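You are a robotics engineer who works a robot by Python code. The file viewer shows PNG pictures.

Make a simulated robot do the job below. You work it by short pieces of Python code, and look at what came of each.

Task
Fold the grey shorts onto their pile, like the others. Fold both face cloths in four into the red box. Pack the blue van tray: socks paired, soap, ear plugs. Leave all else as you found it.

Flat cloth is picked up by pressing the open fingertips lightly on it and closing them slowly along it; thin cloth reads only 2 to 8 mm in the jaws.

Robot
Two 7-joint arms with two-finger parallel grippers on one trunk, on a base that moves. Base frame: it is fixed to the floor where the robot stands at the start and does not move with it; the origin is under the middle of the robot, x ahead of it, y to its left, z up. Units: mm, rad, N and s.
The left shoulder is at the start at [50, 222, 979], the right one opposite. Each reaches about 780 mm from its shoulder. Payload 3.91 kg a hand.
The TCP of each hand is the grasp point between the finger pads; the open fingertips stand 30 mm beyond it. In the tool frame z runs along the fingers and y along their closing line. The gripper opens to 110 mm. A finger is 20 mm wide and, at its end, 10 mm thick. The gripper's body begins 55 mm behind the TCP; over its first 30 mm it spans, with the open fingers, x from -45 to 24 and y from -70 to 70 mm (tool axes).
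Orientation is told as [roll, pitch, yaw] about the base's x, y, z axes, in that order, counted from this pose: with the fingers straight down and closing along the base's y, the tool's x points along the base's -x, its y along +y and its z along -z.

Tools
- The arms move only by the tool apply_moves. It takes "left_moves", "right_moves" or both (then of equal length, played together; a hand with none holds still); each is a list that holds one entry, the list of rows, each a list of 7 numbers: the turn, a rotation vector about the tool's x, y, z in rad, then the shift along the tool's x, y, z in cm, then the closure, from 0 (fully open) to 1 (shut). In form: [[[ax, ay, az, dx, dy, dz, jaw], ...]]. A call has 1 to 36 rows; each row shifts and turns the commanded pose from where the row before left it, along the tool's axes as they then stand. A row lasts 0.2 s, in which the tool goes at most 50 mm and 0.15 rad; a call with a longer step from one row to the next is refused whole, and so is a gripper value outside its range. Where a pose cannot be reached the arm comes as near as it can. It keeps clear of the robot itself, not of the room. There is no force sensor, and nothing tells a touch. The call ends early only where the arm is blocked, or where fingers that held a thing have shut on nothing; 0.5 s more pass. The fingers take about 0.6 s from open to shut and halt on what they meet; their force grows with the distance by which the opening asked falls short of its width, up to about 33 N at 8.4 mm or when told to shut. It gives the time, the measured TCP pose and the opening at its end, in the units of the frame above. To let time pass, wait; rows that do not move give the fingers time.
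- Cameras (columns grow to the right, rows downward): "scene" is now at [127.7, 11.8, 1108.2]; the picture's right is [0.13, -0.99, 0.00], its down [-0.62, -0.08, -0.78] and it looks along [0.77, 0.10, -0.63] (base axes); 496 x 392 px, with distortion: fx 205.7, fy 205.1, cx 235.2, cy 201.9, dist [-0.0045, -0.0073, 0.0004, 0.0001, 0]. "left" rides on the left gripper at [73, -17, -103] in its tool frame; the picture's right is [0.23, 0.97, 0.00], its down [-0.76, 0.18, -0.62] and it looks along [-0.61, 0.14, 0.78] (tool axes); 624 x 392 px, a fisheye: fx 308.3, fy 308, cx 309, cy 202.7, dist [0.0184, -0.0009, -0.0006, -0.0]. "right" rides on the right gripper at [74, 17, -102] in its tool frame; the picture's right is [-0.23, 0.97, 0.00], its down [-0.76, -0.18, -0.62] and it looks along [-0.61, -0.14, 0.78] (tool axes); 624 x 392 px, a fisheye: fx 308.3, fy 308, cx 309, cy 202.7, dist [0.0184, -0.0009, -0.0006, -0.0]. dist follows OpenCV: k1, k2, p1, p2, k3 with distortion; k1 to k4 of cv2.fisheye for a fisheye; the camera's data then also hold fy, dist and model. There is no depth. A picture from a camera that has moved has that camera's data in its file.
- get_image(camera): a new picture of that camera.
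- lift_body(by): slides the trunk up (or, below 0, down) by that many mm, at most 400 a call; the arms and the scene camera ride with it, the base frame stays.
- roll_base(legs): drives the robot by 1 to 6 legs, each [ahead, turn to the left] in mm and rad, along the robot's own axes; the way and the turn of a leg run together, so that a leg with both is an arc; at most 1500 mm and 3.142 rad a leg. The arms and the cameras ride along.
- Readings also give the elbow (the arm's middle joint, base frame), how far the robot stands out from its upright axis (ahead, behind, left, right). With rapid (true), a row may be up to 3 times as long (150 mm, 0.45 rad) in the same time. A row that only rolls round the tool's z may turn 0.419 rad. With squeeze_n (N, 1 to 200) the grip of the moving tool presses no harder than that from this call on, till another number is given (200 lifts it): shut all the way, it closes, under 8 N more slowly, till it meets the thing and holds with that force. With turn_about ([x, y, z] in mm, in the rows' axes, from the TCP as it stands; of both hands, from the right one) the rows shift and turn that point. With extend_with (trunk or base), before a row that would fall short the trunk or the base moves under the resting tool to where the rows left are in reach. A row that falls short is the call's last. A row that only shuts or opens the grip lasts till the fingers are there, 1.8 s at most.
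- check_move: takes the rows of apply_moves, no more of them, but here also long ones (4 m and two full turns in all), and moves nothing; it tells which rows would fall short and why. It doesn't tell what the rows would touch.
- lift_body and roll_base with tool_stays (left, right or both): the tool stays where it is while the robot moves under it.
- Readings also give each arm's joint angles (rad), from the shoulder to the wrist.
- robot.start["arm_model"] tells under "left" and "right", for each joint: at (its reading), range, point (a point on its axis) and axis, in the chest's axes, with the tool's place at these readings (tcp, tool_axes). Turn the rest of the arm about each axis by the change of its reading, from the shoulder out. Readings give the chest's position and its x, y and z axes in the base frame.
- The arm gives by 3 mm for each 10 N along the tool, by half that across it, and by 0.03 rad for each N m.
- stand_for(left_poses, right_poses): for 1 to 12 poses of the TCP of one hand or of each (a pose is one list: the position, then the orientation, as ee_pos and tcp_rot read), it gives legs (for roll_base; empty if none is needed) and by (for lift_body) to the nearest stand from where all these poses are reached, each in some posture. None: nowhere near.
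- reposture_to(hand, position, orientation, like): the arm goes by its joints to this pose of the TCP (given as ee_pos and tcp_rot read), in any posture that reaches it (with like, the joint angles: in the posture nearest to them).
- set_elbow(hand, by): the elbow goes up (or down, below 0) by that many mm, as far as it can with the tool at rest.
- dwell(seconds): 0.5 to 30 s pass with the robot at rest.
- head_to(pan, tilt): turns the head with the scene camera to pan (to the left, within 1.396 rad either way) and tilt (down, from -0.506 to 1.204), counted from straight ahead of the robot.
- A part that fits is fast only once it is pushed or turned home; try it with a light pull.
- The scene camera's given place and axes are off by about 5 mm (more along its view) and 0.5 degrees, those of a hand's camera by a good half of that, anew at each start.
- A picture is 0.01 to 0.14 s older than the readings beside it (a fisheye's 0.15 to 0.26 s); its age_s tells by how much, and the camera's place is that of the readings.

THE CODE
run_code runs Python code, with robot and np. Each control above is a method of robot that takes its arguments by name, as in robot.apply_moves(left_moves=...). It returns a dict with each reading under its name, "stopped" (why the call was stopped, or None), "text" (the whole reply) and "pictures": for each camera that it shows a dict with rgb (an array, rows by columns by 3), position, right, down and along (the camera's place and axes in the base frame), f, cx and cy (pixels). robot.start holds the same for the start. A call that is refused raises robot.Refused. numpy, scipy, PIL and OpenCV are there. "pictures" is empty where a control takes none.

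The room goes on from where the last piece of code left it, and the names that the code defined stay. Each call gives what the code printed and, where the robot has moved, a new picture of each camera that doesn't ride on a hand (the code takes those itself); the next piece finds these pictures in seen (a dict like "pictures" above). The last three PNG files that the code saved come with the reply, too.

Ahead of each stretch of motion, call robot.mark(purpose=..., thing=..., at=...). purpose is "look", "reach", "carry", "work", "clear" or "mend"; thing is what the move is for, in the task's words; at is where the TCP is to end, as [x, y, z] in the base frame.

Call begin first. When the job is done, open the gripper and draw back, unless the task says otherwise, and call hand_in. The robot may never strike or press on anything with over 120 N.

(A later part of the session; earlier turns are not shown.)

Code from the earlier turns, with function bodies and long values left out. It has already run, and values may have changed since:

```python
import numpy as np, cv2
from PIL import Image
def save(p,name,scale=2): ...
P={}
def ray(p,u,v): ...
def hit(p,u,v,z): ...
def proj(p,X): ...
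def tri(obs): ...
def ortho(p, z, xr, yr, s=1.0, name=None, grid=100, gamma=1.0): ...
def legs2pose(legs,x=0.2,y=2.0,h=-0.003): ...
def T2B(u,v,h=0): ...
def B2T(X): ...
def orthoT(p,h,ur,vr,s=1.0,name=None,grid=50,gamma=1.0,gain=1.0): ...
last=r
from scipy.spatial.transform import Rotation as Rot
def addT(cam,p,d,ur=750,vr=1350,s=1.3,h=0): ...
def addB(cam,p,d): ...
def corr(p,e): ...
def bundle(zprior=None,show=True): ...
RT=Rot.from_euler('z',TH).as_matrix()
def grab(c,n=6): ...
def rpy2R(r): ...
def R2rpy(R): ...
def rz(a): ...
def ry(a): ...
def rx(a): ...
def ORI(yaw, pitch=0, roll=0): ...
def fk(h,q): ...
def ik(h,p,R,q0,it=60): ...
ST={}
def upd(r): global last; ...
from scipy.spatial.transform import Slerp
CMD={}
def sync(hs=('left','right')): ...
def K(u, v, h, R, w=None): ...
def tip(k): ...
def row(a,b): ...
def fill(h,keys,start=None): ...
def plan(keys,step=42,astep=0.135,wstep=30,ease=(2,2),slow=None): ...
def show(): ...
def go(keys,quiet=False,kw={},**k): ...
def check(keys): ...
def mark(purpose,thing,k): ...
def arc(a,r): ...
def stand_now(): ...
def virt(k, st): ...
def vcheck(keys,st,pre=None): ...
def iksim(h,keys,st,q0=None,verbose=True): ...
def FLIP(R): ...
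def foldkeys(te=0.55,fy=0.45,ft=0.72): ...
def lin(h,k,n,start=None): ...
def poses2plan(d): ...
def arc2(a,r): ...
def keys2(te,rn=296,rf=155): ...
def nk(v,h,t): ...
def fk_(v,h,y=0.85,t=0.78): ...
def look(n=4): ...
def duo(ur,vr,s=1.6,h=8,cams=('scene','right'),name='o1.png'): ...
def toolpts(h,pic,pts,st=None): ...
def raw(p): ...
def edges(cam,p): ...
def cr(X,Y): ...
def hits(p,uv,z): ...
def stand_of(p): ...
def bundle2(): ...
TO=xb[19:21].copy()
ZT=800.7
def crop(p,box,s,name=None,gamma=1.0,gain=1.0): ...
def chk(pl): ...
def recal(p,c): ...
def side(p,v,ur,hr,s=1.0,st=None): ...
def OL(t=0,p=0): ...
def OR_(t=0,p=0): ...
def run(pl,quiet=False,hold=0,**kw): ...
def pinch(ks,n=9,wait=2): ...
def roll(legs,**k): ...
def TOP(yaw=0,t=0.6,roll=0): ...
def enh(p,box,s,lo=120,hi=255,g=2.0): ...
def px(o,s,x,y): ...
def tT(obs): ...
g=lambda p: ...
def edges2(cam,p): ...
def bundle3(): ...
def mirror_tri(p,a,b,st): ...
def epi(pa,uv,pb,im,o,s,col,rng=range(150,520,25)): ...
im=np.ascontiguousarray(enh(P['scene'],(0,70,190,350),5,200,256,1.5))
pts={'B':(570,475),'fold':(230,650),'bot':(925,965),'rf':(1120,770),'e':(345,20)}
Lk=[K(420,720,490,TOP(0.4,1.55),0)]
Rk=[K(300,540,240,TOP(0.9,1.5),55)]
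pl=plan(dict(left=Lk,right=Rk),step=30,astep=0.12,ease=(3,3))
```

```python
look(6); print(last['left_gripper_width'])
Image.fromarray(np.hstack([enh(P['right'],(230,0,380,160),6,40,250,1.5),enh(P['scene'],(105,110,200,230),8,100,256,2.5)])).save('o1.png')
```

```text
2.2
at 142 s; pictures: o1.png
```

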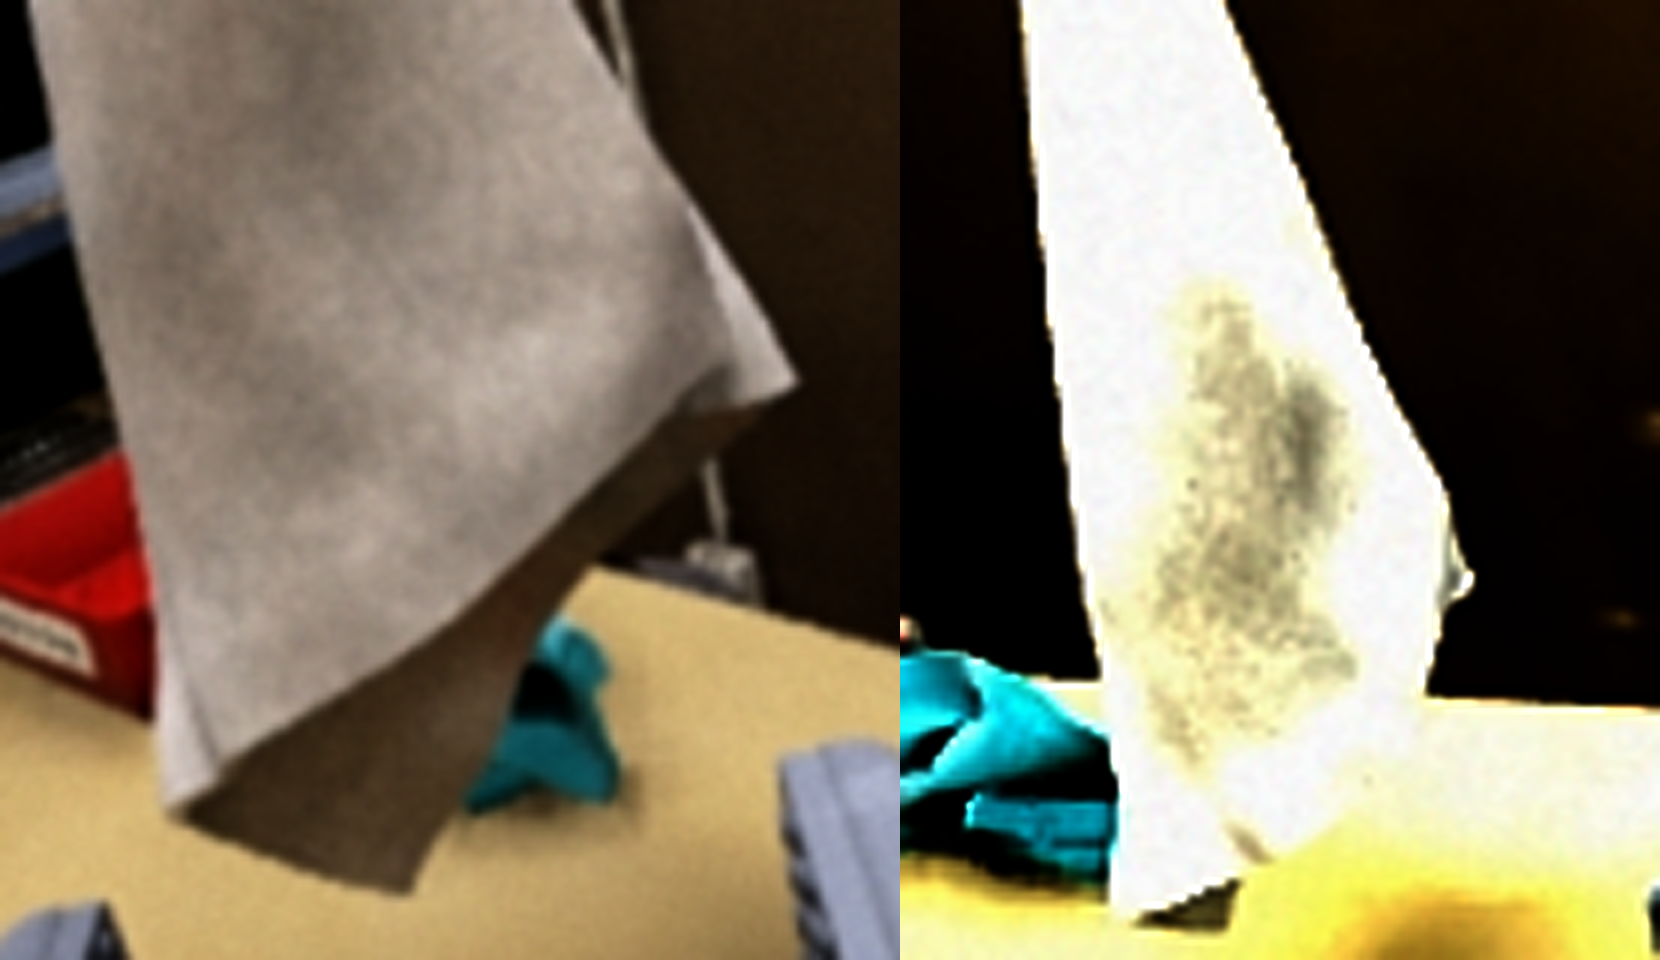

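```python
pr=lambda x,y:(P['right'],px((230,0),6,x,y)); ps=lambda x,y:(P['scene'],px((105,110),8,x-900,y))
for n,a,b in [('far tip',(797,382),(1474,580)),('B?',(735,360),(1445,490)),('fold tip',(165,810),(1115,920)),('bottom',(412,895),(1228,928)),('fold2',(222,778),(1270,858))]:
    print(n,end=' '); tT([pr(*a),ps(*b)])
```

```text
far tip [493.2 685.2 199.8] [array([-0.1,  0.4]), array([ 0. , -0.2])]
B? [495.7 695.4 217.9] [array([  3.1, -11.2]), array([-0.5,  5. ])]
fold tip [371.1 778.4 134.3] [array([0. , 0.2]), array([-0. , -0.1])]
bottom [426.5 779.3  78.1] [array([ 0.2, -1. ]), array([0.1, 0.5])]
fold2 [358.7 709.5 173.5] [array([ 0.4, -2.3]), array([0.1, 1. ])]
at 142 s; pictures: none, as the robot has not moved
```

```python
d=ray(P['right'],*px((230,0),6,735,360)); print([np.round(B2T(P['right']['position']+t*d)).tolist() for t in (300,320,340,360,380)])
RU=ORI(2.59,0,-2.75); print(RT.T@RU)
def mid(Ra,Rb,f=0.5): return Slerp([0,1],Rot.from_matrix([Ra,Rb]))(f).as_matrix()
Lk=[K(330,690,610,TOP(0.4,1.55),0),K(250,650,690,TOP(0.4,1.55),0)]
Rk=[K(270,500,260,mid(CMD['right']['R'],RU),50),K(255,540,340,RU,50)]
check(dict(left=Lk+[None],right=Rk+[K(272,590,455,RU,50)]))
iksim('right',Rk+[K(272,590,455,RU,50),K(250,600,480,mid(RU,TOP(np.pi/2,1.3)),0),K(250,600,420,TOP(np.pi/2,1.3),0),K(150,620,30,TOP(np.pi/2,0.9),0)],stand_now());
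```

```text
[[430.0, 634.0, 233.0], [443.0, 648.0, 227.0], [456.0, 662.0, 221.0], [469.0, 676.0, 214.0], [482.0, 690.0, 208.0]]
[[ 0.85169098  0.48437543  0.20000728]
 [-0.52404434  0.78722     0.32505722]
 [ 0.         -0.38166099  0.92430238]]
every row is in reach
r [270. 500. 260.] err 0 0.00 [ 1.04  0.69 -1.69  1.88 -2.07 -0.81  0.6 ] reach 378 elb [120.  60. 244.] wr [211. 318. 152.]
r [255. 540. 340.] err 0 0.00 [ 0.94  0.21 -1.6   1.56 -2.04 -1.36  1.17] reach 444 elb [150. 192. 193.] wr [211. 468. 137.]
r [272. 590. 455.] err 0 0.00 [ 1.1   0.07 -1.44  1.58 -1.86 -1.13  1.08] reach 440 elb [180. 234. 235.] wr [228. 518. 252.]
r [250. 600. 480.] err 0 0.00 [ 1.62  0.42 -1.61  1.77 -2.06 -0.63  1.12] reach 402 elb [193. 132. 382.] wr [275. 409. 374.]
r [250. 600. 420.] err 0 0.00 [ 2.33  0.39 -2.09  1.84 -2.46 -0.39  1.42] reach 387 elb [125. 139. 554.] wr [250. 388. 479.]
r [150. 620.  30.] err 0 0.00 [ 1.4   0.17 -2.13  1.88 -2.79  0.3   1.  ] reach 377 elb [203. 202. 308.] wr [150. 448. 167.]
at 142 s; pictures: scene
```

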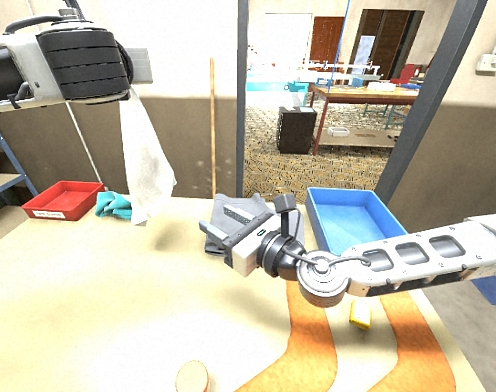

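```python
Rk=[K(270,500,270,mid(CMD['right']['R'],RU),50),K(245,545,345,RU,50)]
mark("reach","the white face cloth's second corner",K(262,592,445,RU))
pl=plan(dict(left=Lk,right=Rk),step=30,astep=0.14,ease=(3,3))
if chk(pl):
    run(pl,hold=6); look(1); save(P['right'],'right.png'); save(P['scene'],'scene.png',3)
```

```text
NOTE ["left joints allow a turn about the tool's z of: [1.222, -4.887]", "right joints allow a turn about the tool's z of: [1.92, -4.538]"]
rows 24
left tip [250.7 649.9 689.4] cmd [250. 650. 690.] ang err 0.003 w 2.2 q [ 2.62  0.61 -1.41  1.9   1.01 -1.96 -1.89] elb [ 37. 832. 589.]
right tip [245.2 545.4 345.7] cmd [245. 545. 345.] ang err 0.002 w 51.2 q [ 0.95  0.2  -1.61  1.6  -2.03 -1.35  1.13] elb [152. 195. 193.]
chest [-138.  457.  367.] hd 0.002 t 147.3
at 147 s; pictures: scene, right.png, scene.png
```

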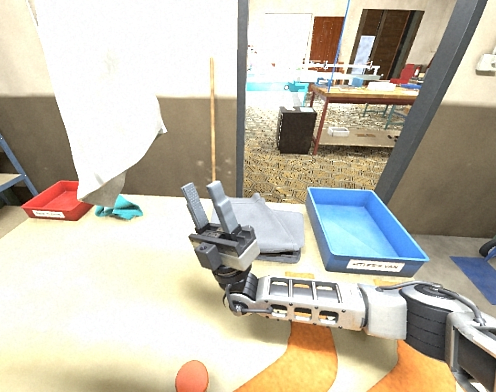

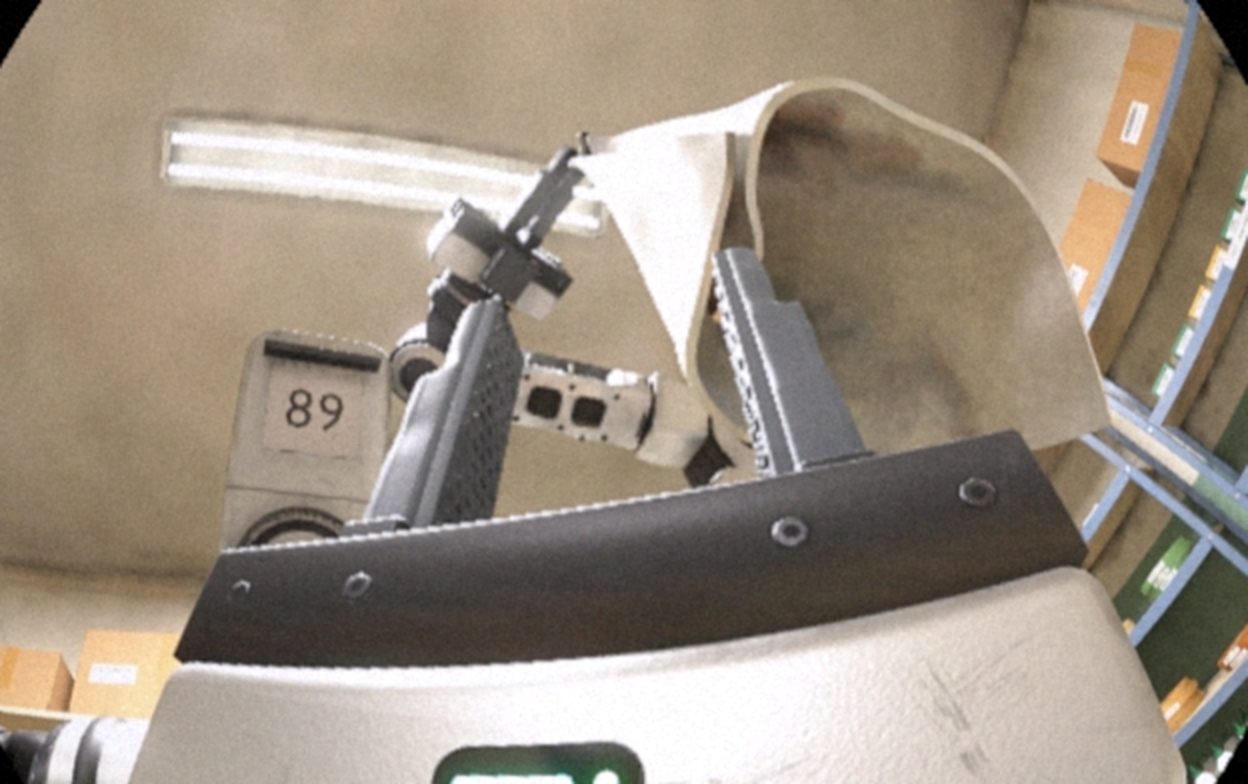

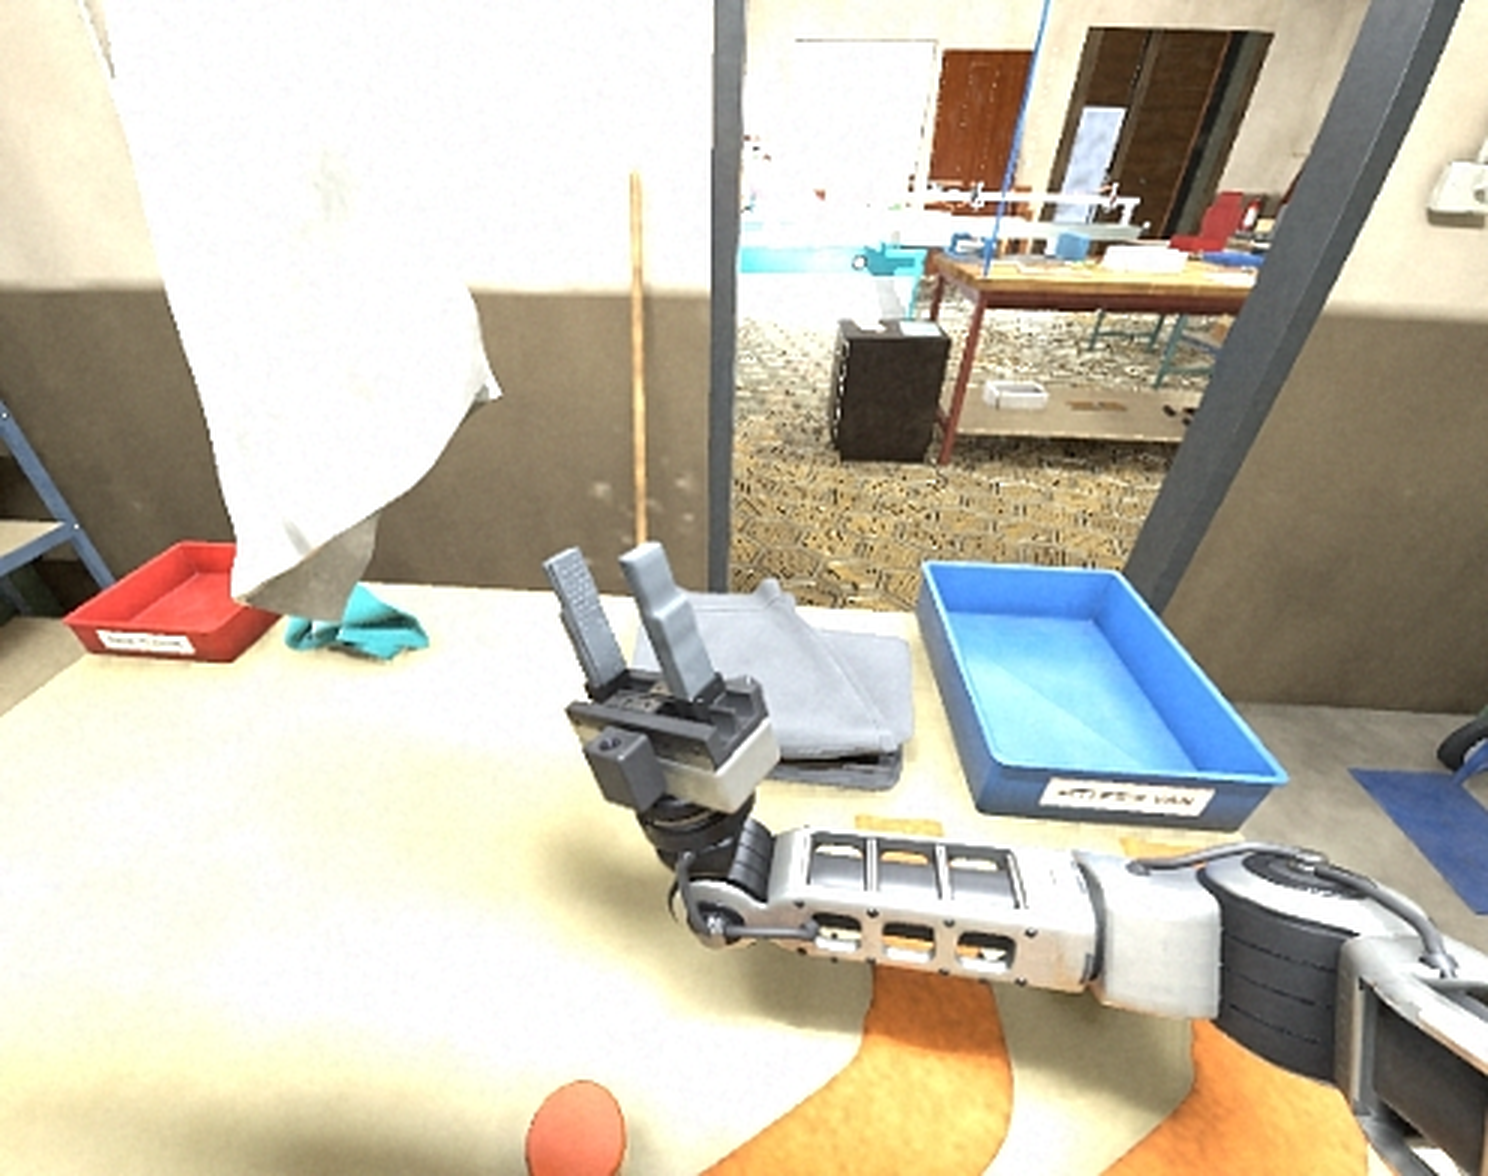

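```python
look(6)
imR=np.ascontiguousarray(enh(P['right'],(280,20,440,240),5,60,256,1.5)); imS=np.ascontiguousarray(enh(P['scene'],(70,85,180,210),8,60,256,2.5))
ptsR=[(365,67),(362,90),(356,120),(349,150),(346,185),(352,203),(380,125),(375,90),(380,58),(410,41)]
cols=[(255,0,0),(0,160,0),(0,0,255),(200,0,200),(0,150,150),(255,120,0),(90,90,0),(0,0,0),(120,0,0),(0,0,120)]
for q,col in zip(ptsR,cols):
    cv2.circle(imR,(int((q[0]+.5-280)*5),int((q[1]+.5-20)*5)),3,col,-1)
    epi(P['right'],q,P['scene'],imS,(70,85),8,col,range(180,300,10))
Image.fromarray(np.hstack([imR[:1000],imS])).save('o1.png')
```

```text
at 147 s; pictures: o1.png
```

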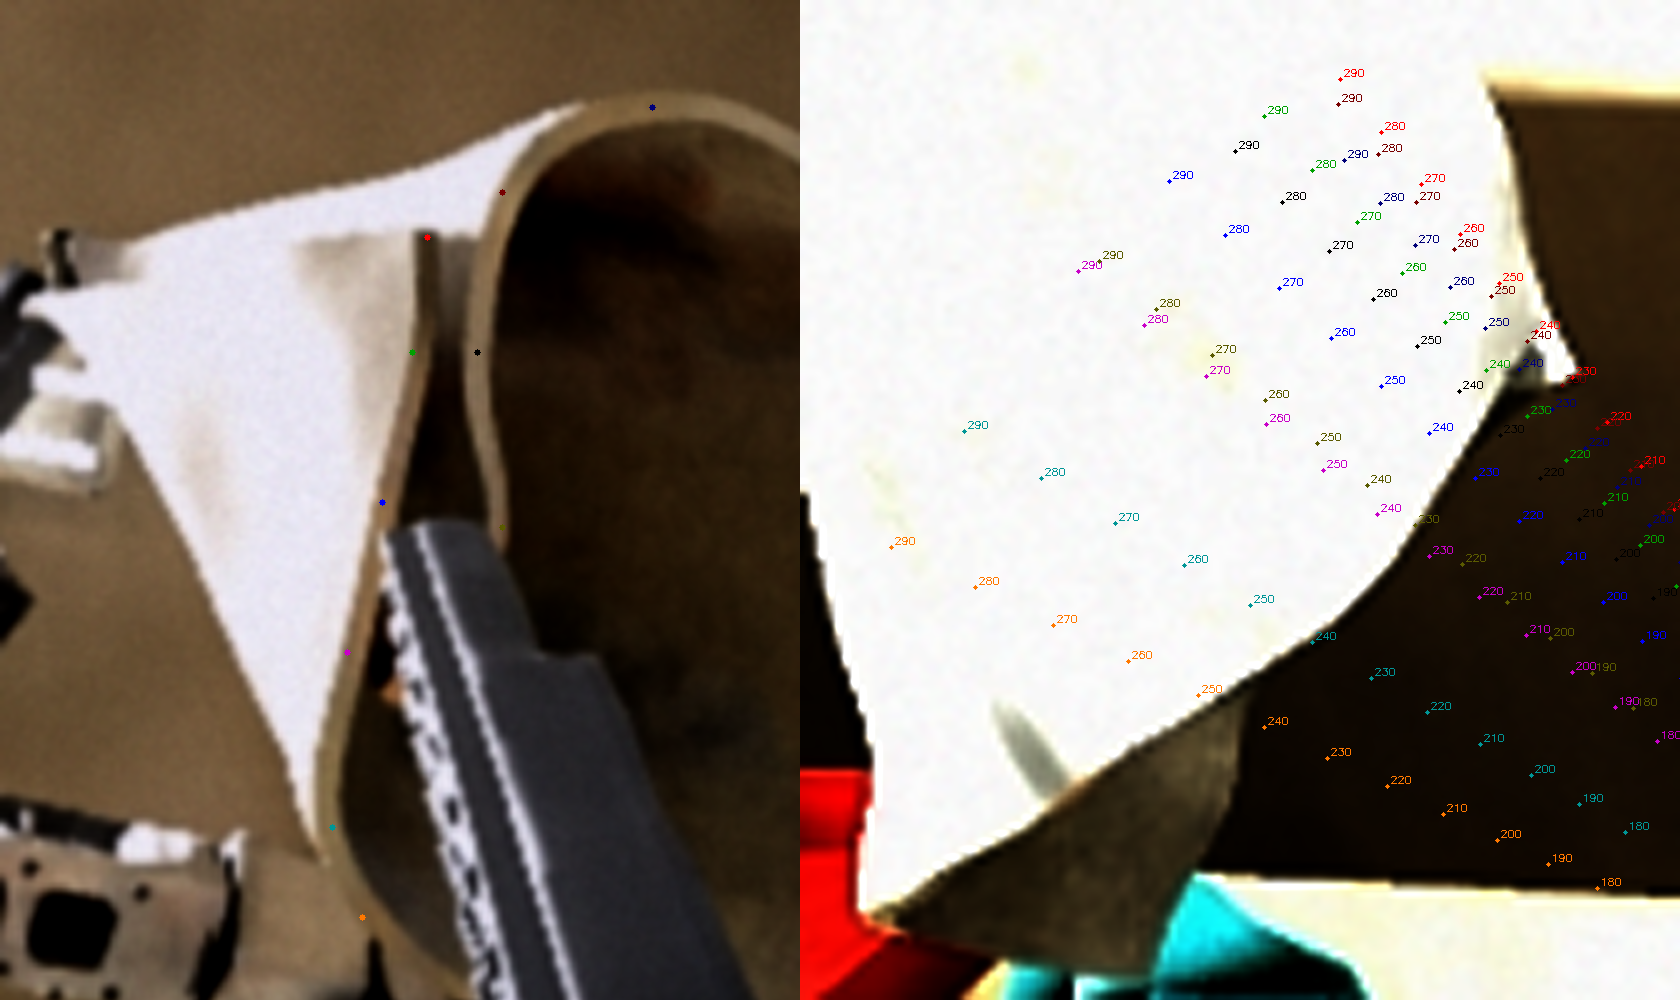

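```python
E=[]
for q,t in zip(ptsR,[240,237,235,233,241,249,252,241,232,236]):
    X=P['right']['position']+t*ray(P['right'],*q); E.append(B2T(X)); print(q,np.round(B2T(X)),np.round(ST['right']['R'].T@(X-ST['right']['p'])-[0,0,30]),round(np.linalg.norm(B2T(X)-tip(ST['left']))))
```

```text
(365, 67) [295. 606. 415.] [11. 45. 94.] 281
(362, 90) [278. 607. 410.] [-4. 40. 86.] 284
(356, 120) [255. 607. 405.] [-24.  31.  77.] 288
(349, 150) [233. 605. 398.] [-42.  21.  65.] 295
(346, 185) [205. 611. 394.] [-68.  14.  58.] 301
(352, 203) [192. 620. 390.] [-85.  16.  55.] 306
(380, 125) [255. 632. 408.] [-37.  50.  88.] 282
(375, 90) [281. 617. 409.] [-7. 50. 88.] 284
(380, 58) [305. 608. 403.] [18. 56. 86.] 294
(410, 41) [325. 622. 395.] [27. 80. 87.] 305
at 147 s; pictures: none, as the robot has not moved
```

```python
RU=ORI(np.pi-0.1,0,-(np.pi-0.18))
Rk=[K(245,590,375,RU,32),K(247,598,402,RU,30),K(250,599,428,RU,30),K(282,593,434,RU,30)]
mark("reach","the white face cloth's second corner",Rk[-1])
pl=plan(dict(right=Rk),step=20,astep=0.14,ease=(2,2))
if chk(pl):
    run(pl,hold=2); look(2); save(P['right'],'right.png'); Image.fromarray(enh(P['scene'],(70,85,230,230),6,60,256,2.5)).save('o1.png')
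```

```text
NOTE ["right joints allow a turn about the tool's z of: [1.222, -5.061]"]
rows 12
left tip [250.7 650.  689.4] cmd [250. 650. 690.] ang err 0.003 w 2.2 q [ 2.62  0.61 -1.41  1.9   1.01 -1.96 -1.89] elb [ 37. 832. 589.]
right tip [282.2 593.3 435. ] cmd [282. 593. 434.] ang err 0.006 w 31.4 q [ 1.16 -0.1  -1.53  1.18 -2.01 -1.48  1.74] elb [182. 284. 249.]
chest [-138.  457.  367.] hd 0.002 t 150.1
at 152 s; pictures: scene, right.png, o1.png
```

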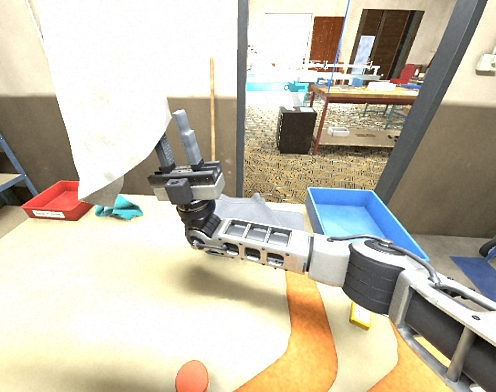

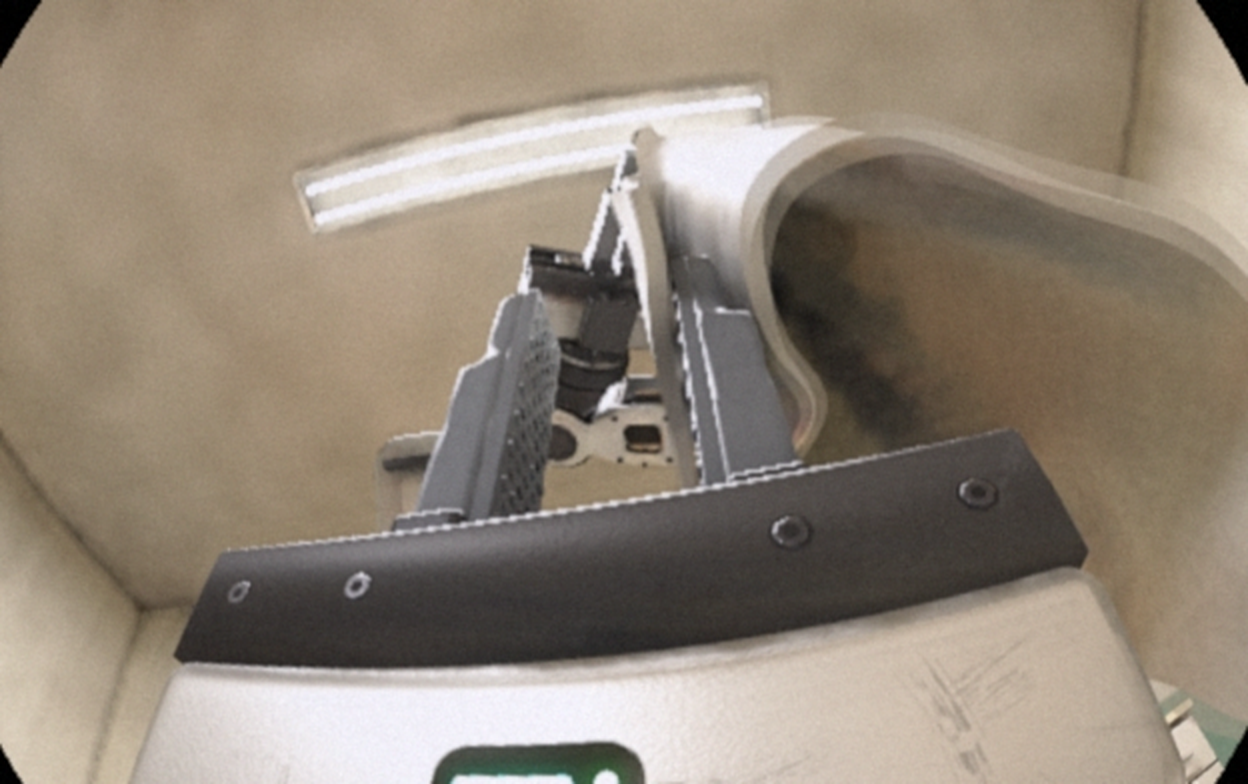

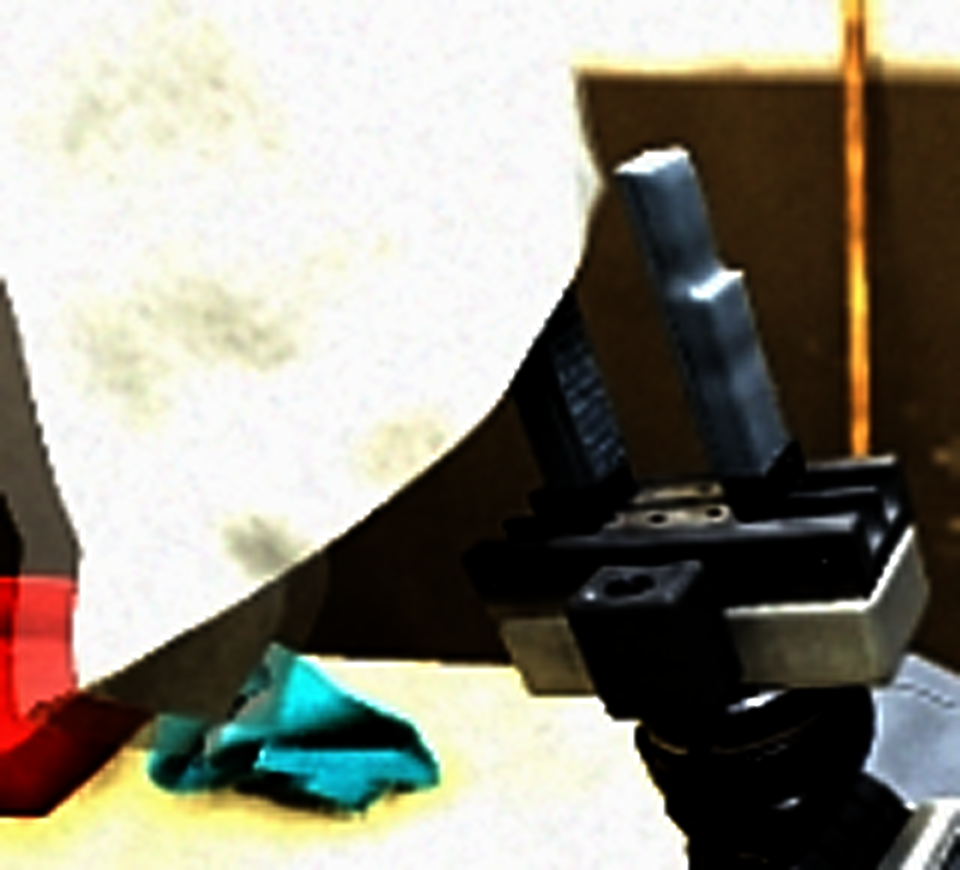

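```python
look(4); p=P['right']; Rr=ST['right']['R']; o=Rr.T@(p['position']-ST['right']['p'])-[0,0,30]
Image.fromarray(enh(p,(250,40,430,250),5,40,256,1.2)).save('o1.png')
for t in range(100,170,10):
    X=p['position']+t*ray(p,321,66); print(t,np.round(o+t*Rr.T@ray(p,321,66)),round(np.linalg.norm(B2T(X)-tip(ST['left']))))
```

```text
100 [ 51.  16. -39.] 312
110 [ 48.  16. -29.] 302
120 [ 46.  16. -20.] 292
130 [ 43.  16. -10.] 282
140 [41. 15. -0.] 272
150 [39. 15.  9.] 262
160 [36. 15. 19.] 252
at 153 s; pictures: o1.png
```

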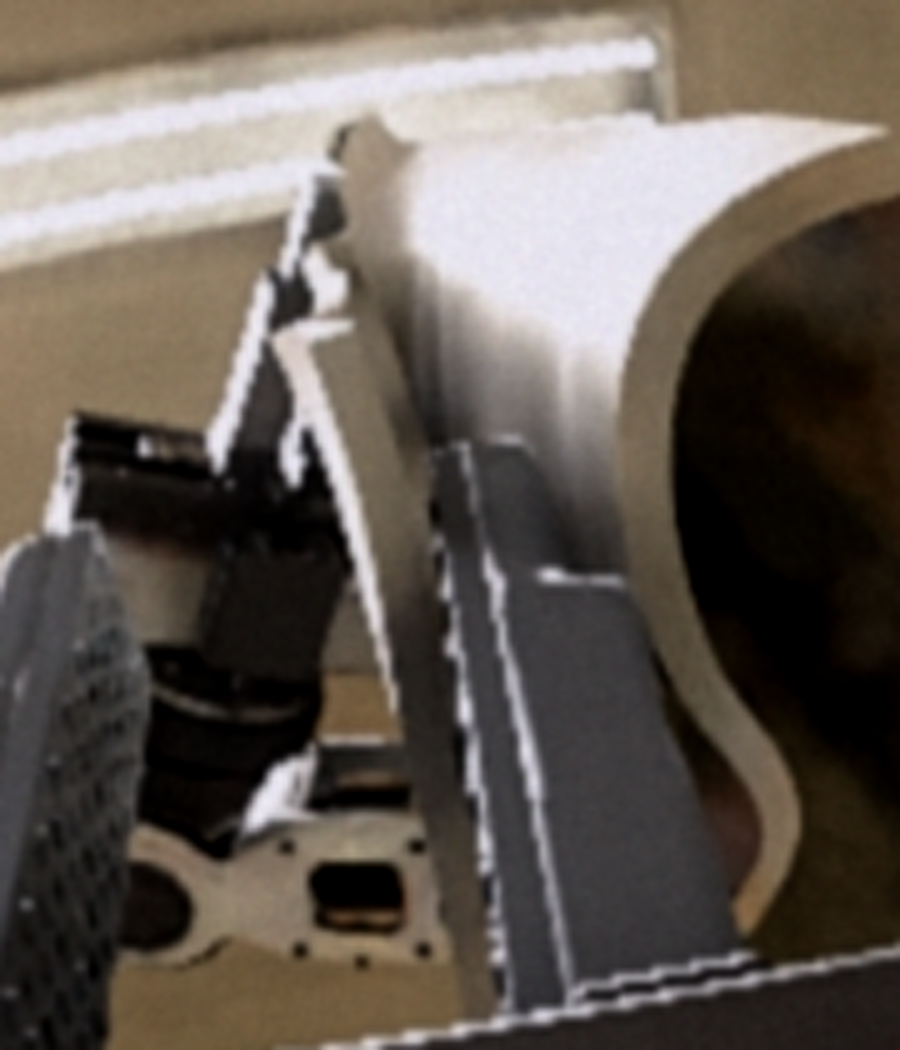

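```python
print([np.round(o+t*Rr.T@ray(p,313.6,105.6)).tolist() for t in (120,130,140)])
k=K(293,594,440,RU,26)
mark("work","grip the white face cloth's second corner",k)
ps=lin('right',k,2); k2=K(293,598,440,RU,0); ps+=lin('right',k2,3,start=k)+[k2]*2
run(poses2plan(dict(right=ps))); look(2); save(P['right'],'right.png')
```

```text
[[32.0, 10.0, -24.0], [29.0, 9.0, -15.0], [25.0, 8.0, -6.0]]
NOTE ["right joints allow a turn about the tool's z of: [1.222, -5.061]"]
rows 7
left tip [250.7 649.9 689.4] cmd [250. 650. 690.] ang err 0.004 w 2.2 q [ 2.62  0.61 -1.41  1.9   1.01 -1.96 -1.89] elb [ 37. 832. 589.]
right tip [293.1 598.3 440.3] cmd [293. 598. 440.] ang err 0.006 w 3.2 q [ 1.17 -0.13 -1.52  1.12 -2.01 -1.48  1.78] elb [182. 294. 254.]
chest [-138.  457.  367.] hd 0.002 t 154.6
at 156 s; pictures: scene, right.png
```

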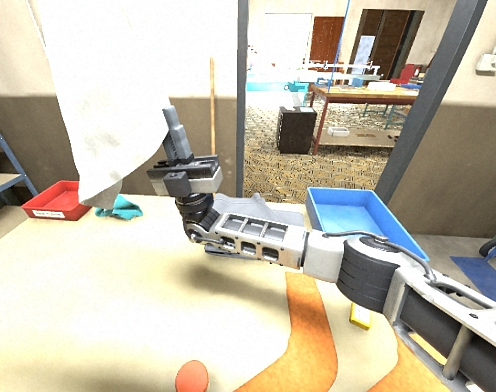

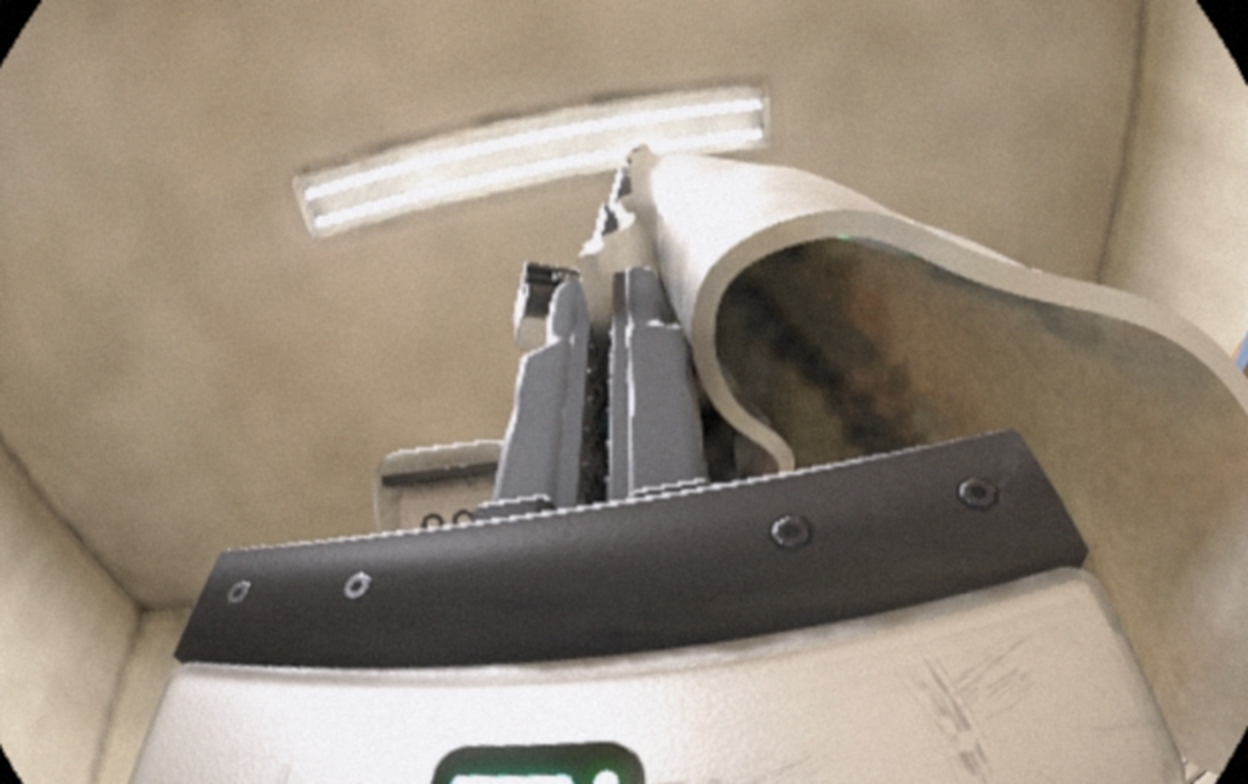

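```python
def pair(c0,c1,d0,d1,L0,L1,RL0,RL1,RR0,RR1,n=5):
    Lk=[];Rk=[]
    for f in np.arange(1,n+1)/n:
        c=np.array(c0)*(1-f)+np.array(c1)*f; om=np.arccos(np.dot(d0,d1)); d=(np.sin((1-f)*om)*np.array(d0)+np.sin(f*om)*np.array(d1))/np.sin(om)
        L=L0*(1-f)+L1*f
        Lk.append(K(*(c+d*L/2),mid(RL0,RL1,f),0)); Rk.append(K(*(c-d*L/2),mid(RR0,RR1,f),0))
    return Lk,Rk
a,b=tip(CMD['left']),tip(CMD['right']); L0=np.linalg.norm(a-b); print(L0)
Lk,Rk=pair((a+b)/2,(250,775,385),(a-b)/L0,(0,1,0),L0-3,254,CMD['left']['R'],OL(1.1),CMD['right']['R'],TOP(np.pi/2,1.3))
mark("work","spread the white face cloth",Rk[-1])
pl=plan(dict(left=Lk,right=Rk),step=35,astep=0.14,ease=(3,3))
if chk(pl):
    run(pl,hold=4); look(1); save(P['right'],'right.png'); save(P['scene'],'scene.png',3); save(P['left'],'left.png')
```

```text
258.94594030414925
NOTE ["left joints allow a turn about the tool's z of: [1.745, -4.189]", "right joints allow a turn about the tool's z of: [2.094, -4.712]"]
rows 23
left tip [250.3 902.  384. ] cmd [250. 902. 385.] ang err 0.002 w 2.2 q [ 2.22  1.98 -1.55  2.25  1.46 -1.16 -1.27] elb [-168.  960.  308.]
right tip [250.3 648.7 385.4] cmd [250. 648. 385.] ang err 0.008 w 3.2 q [ 2.17  0.26 -2.    1.77 -2.44 -0.27  1.33] elb [160. 175. 524.]
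chest [-138.  457.  367.] hd 0.002 t 160.4
at 162 s; pictures: scene, right.png, scene.png, left.png
```

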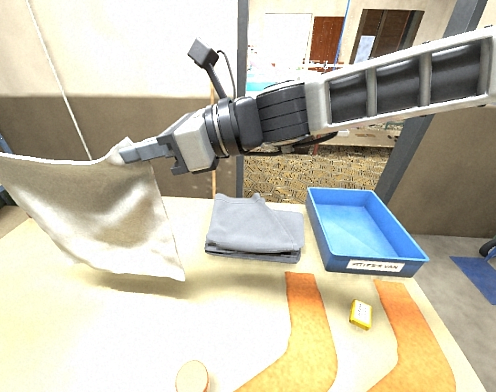

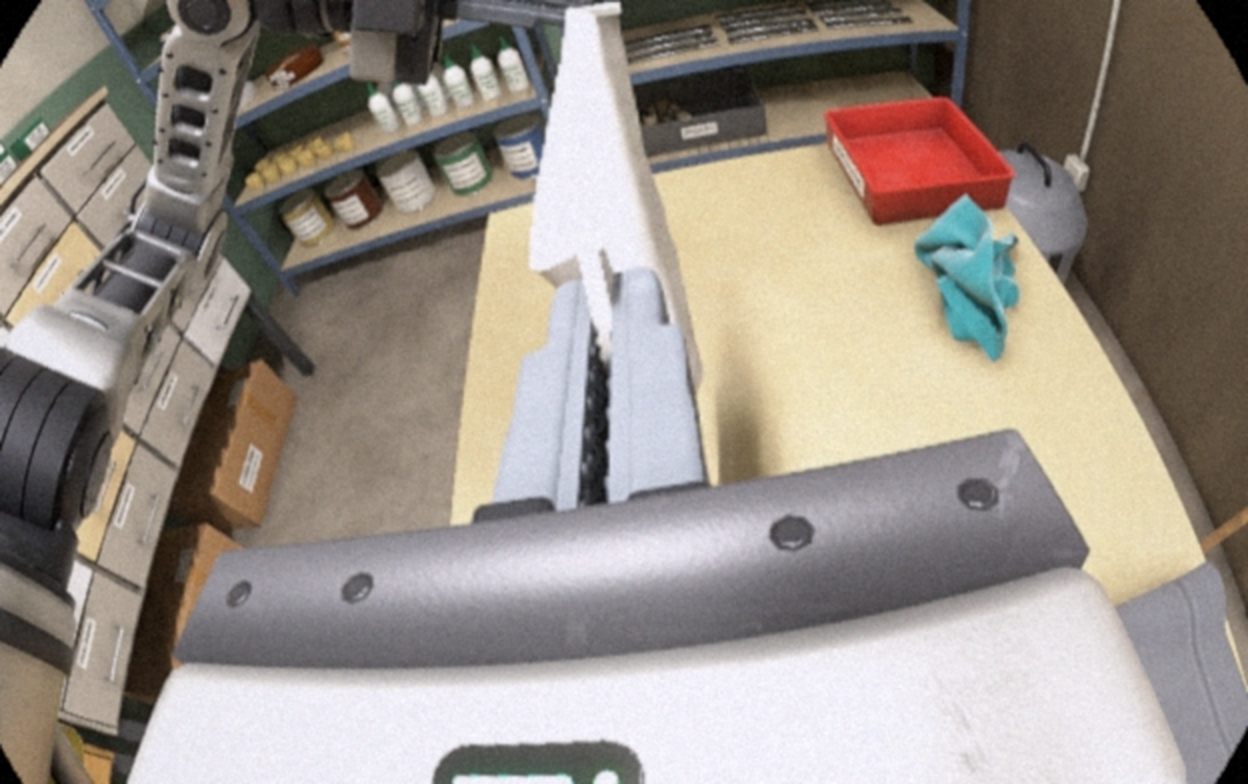

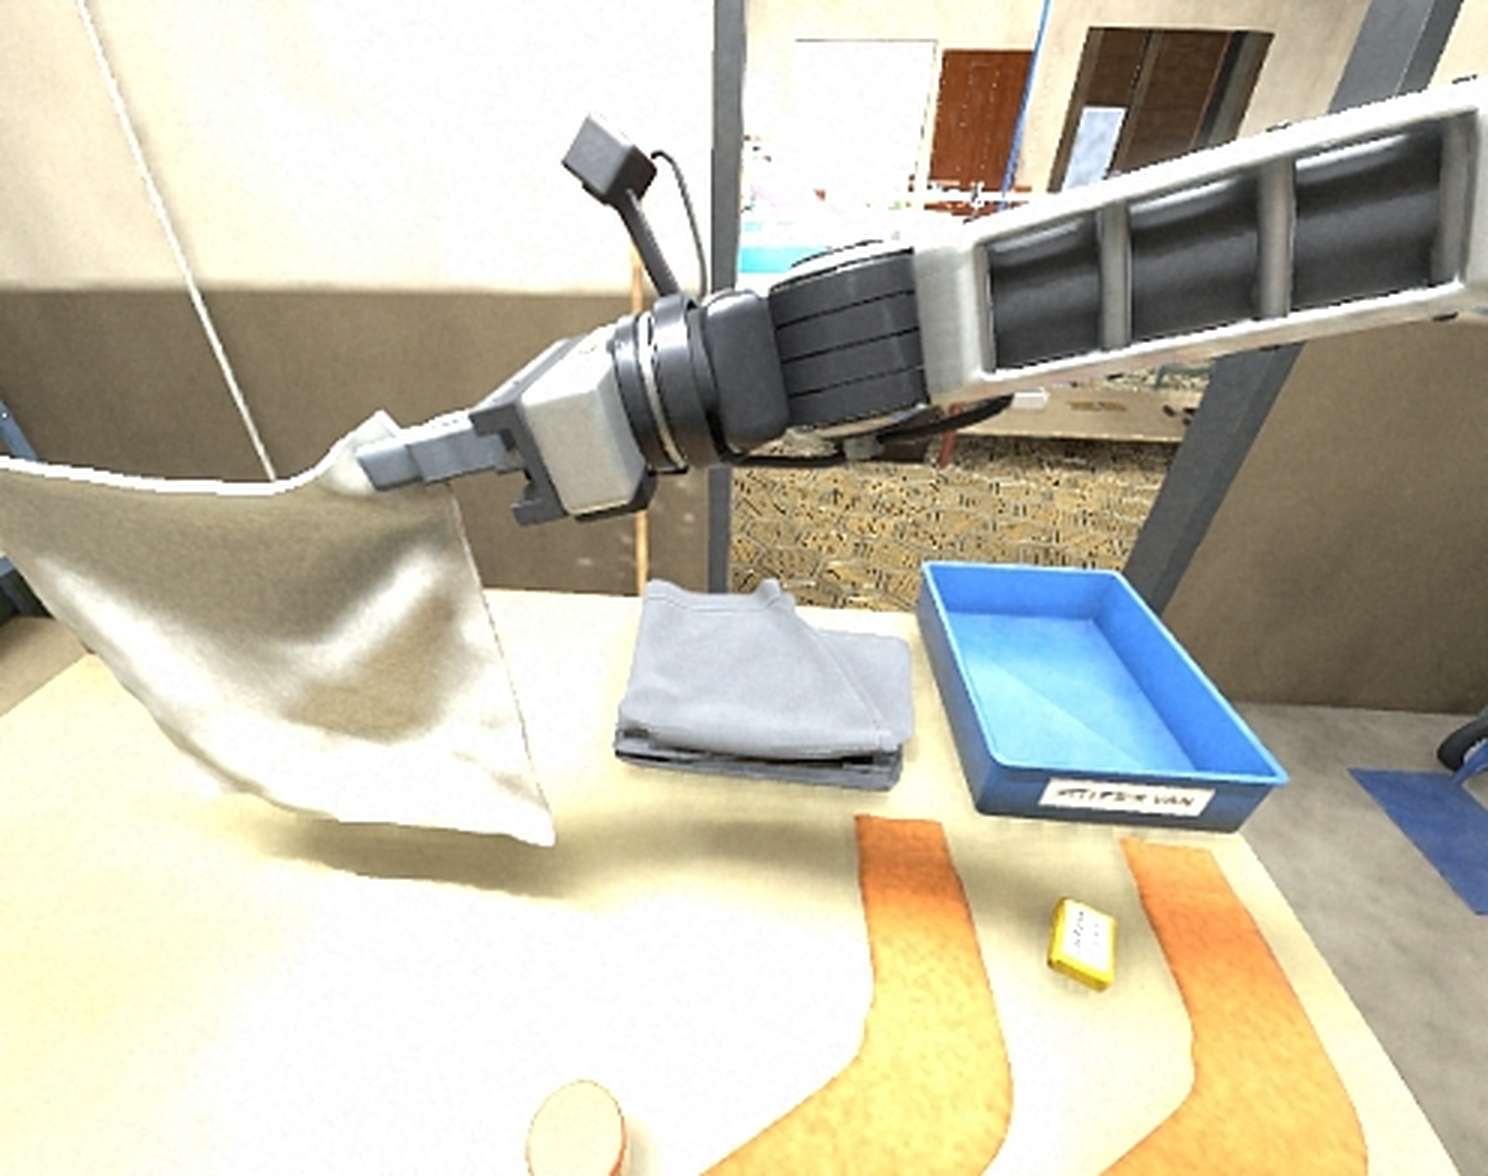

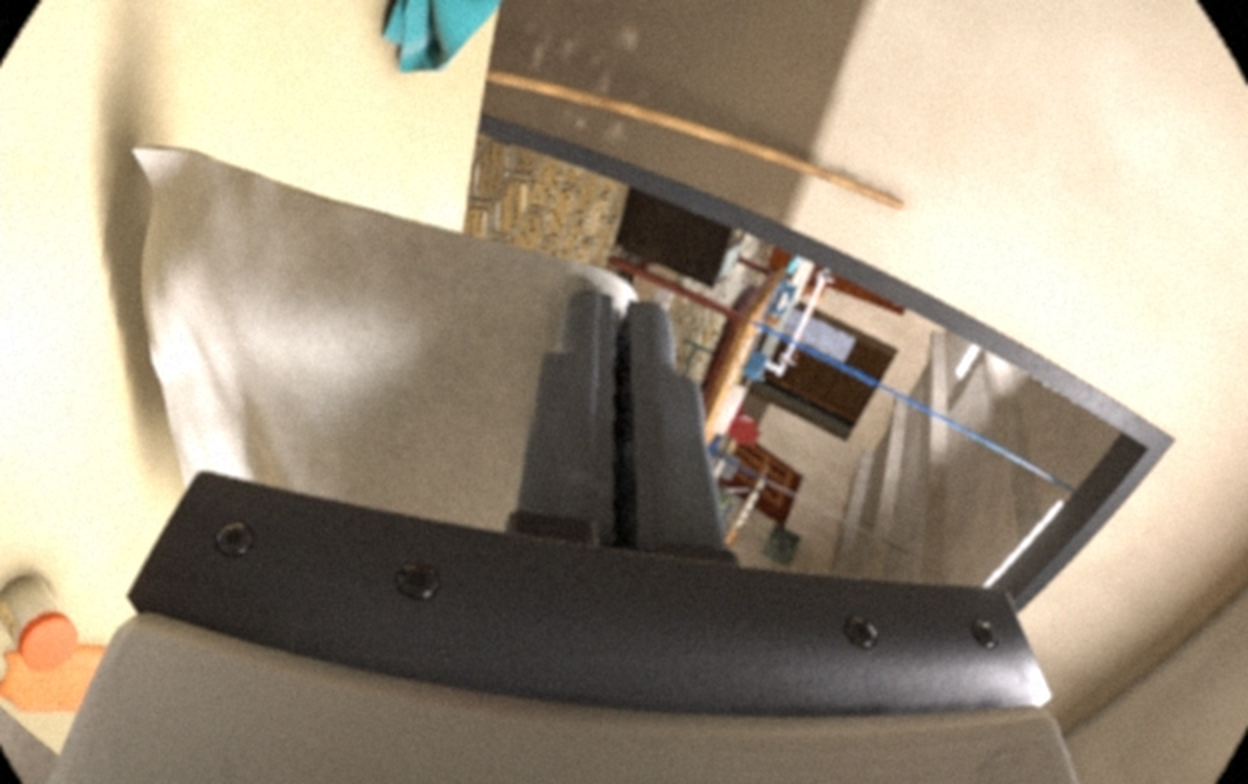

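```python
upd(robot.head_to(pan=0.7,tilt=0.8)); look(4)
def front(p,u,vr,hr,s=2.0,gamma=1.5):
    vs=np.arange(vr[1],vr[0],-1/s); hs=np.arange(hr[1],hr[0],-1/s); V,H=np.meshgrid(vs,hs)
    W=np.stack([np.full_like(V,u),V,H],-1)@RT.T+[TO[0],TO[1],ZT]
    uv=np.nan_to_num(proj(p,W),nan=-100).astype(np.float32); im=cv2.remap(p['rgb'],uv[...,0],uv[...,1],cv2.INTER_CUBIC)
    im=np.ascontiguousarray((255*(im/255.)**gamma).astype(np.uint8))
    for x in np.arange(np.ceil(vr[0]/50)*50,vr[1],50):
        c=int((vr[1]-x)*s); cv2.line(im,(c,0),(c,im.shape[0]),(0,120,255),1); cv2.putText(im,str(int(x)),(c+2,12),0,.4,(255,0,0),1)
    for x in np.arange(np.ceil(hr[0]/50)*50,hr[1],50):
        r=int((hr[1]-x)*s); cv2.line(im,(0,r),(im.shape[1],r),(0,120,255),1); cv2.putText(im,str(int(x)),(2,r-2),0,.4,(255,0,0),1)
    return im
Image.fromarray(front(P['scene'],255,(560,1000),(20,460),2,3)).save('o1.png')
Image.fromarray(np.hstack([enh(P['scene'],(130,40,350,260),4,100,256,2.5),enh(P['left'],(40,50,220,270),4,100,256,2)])).save('o2.png')
```

```text
at 163 s; pictures: scene, o1.png, o2.png
```

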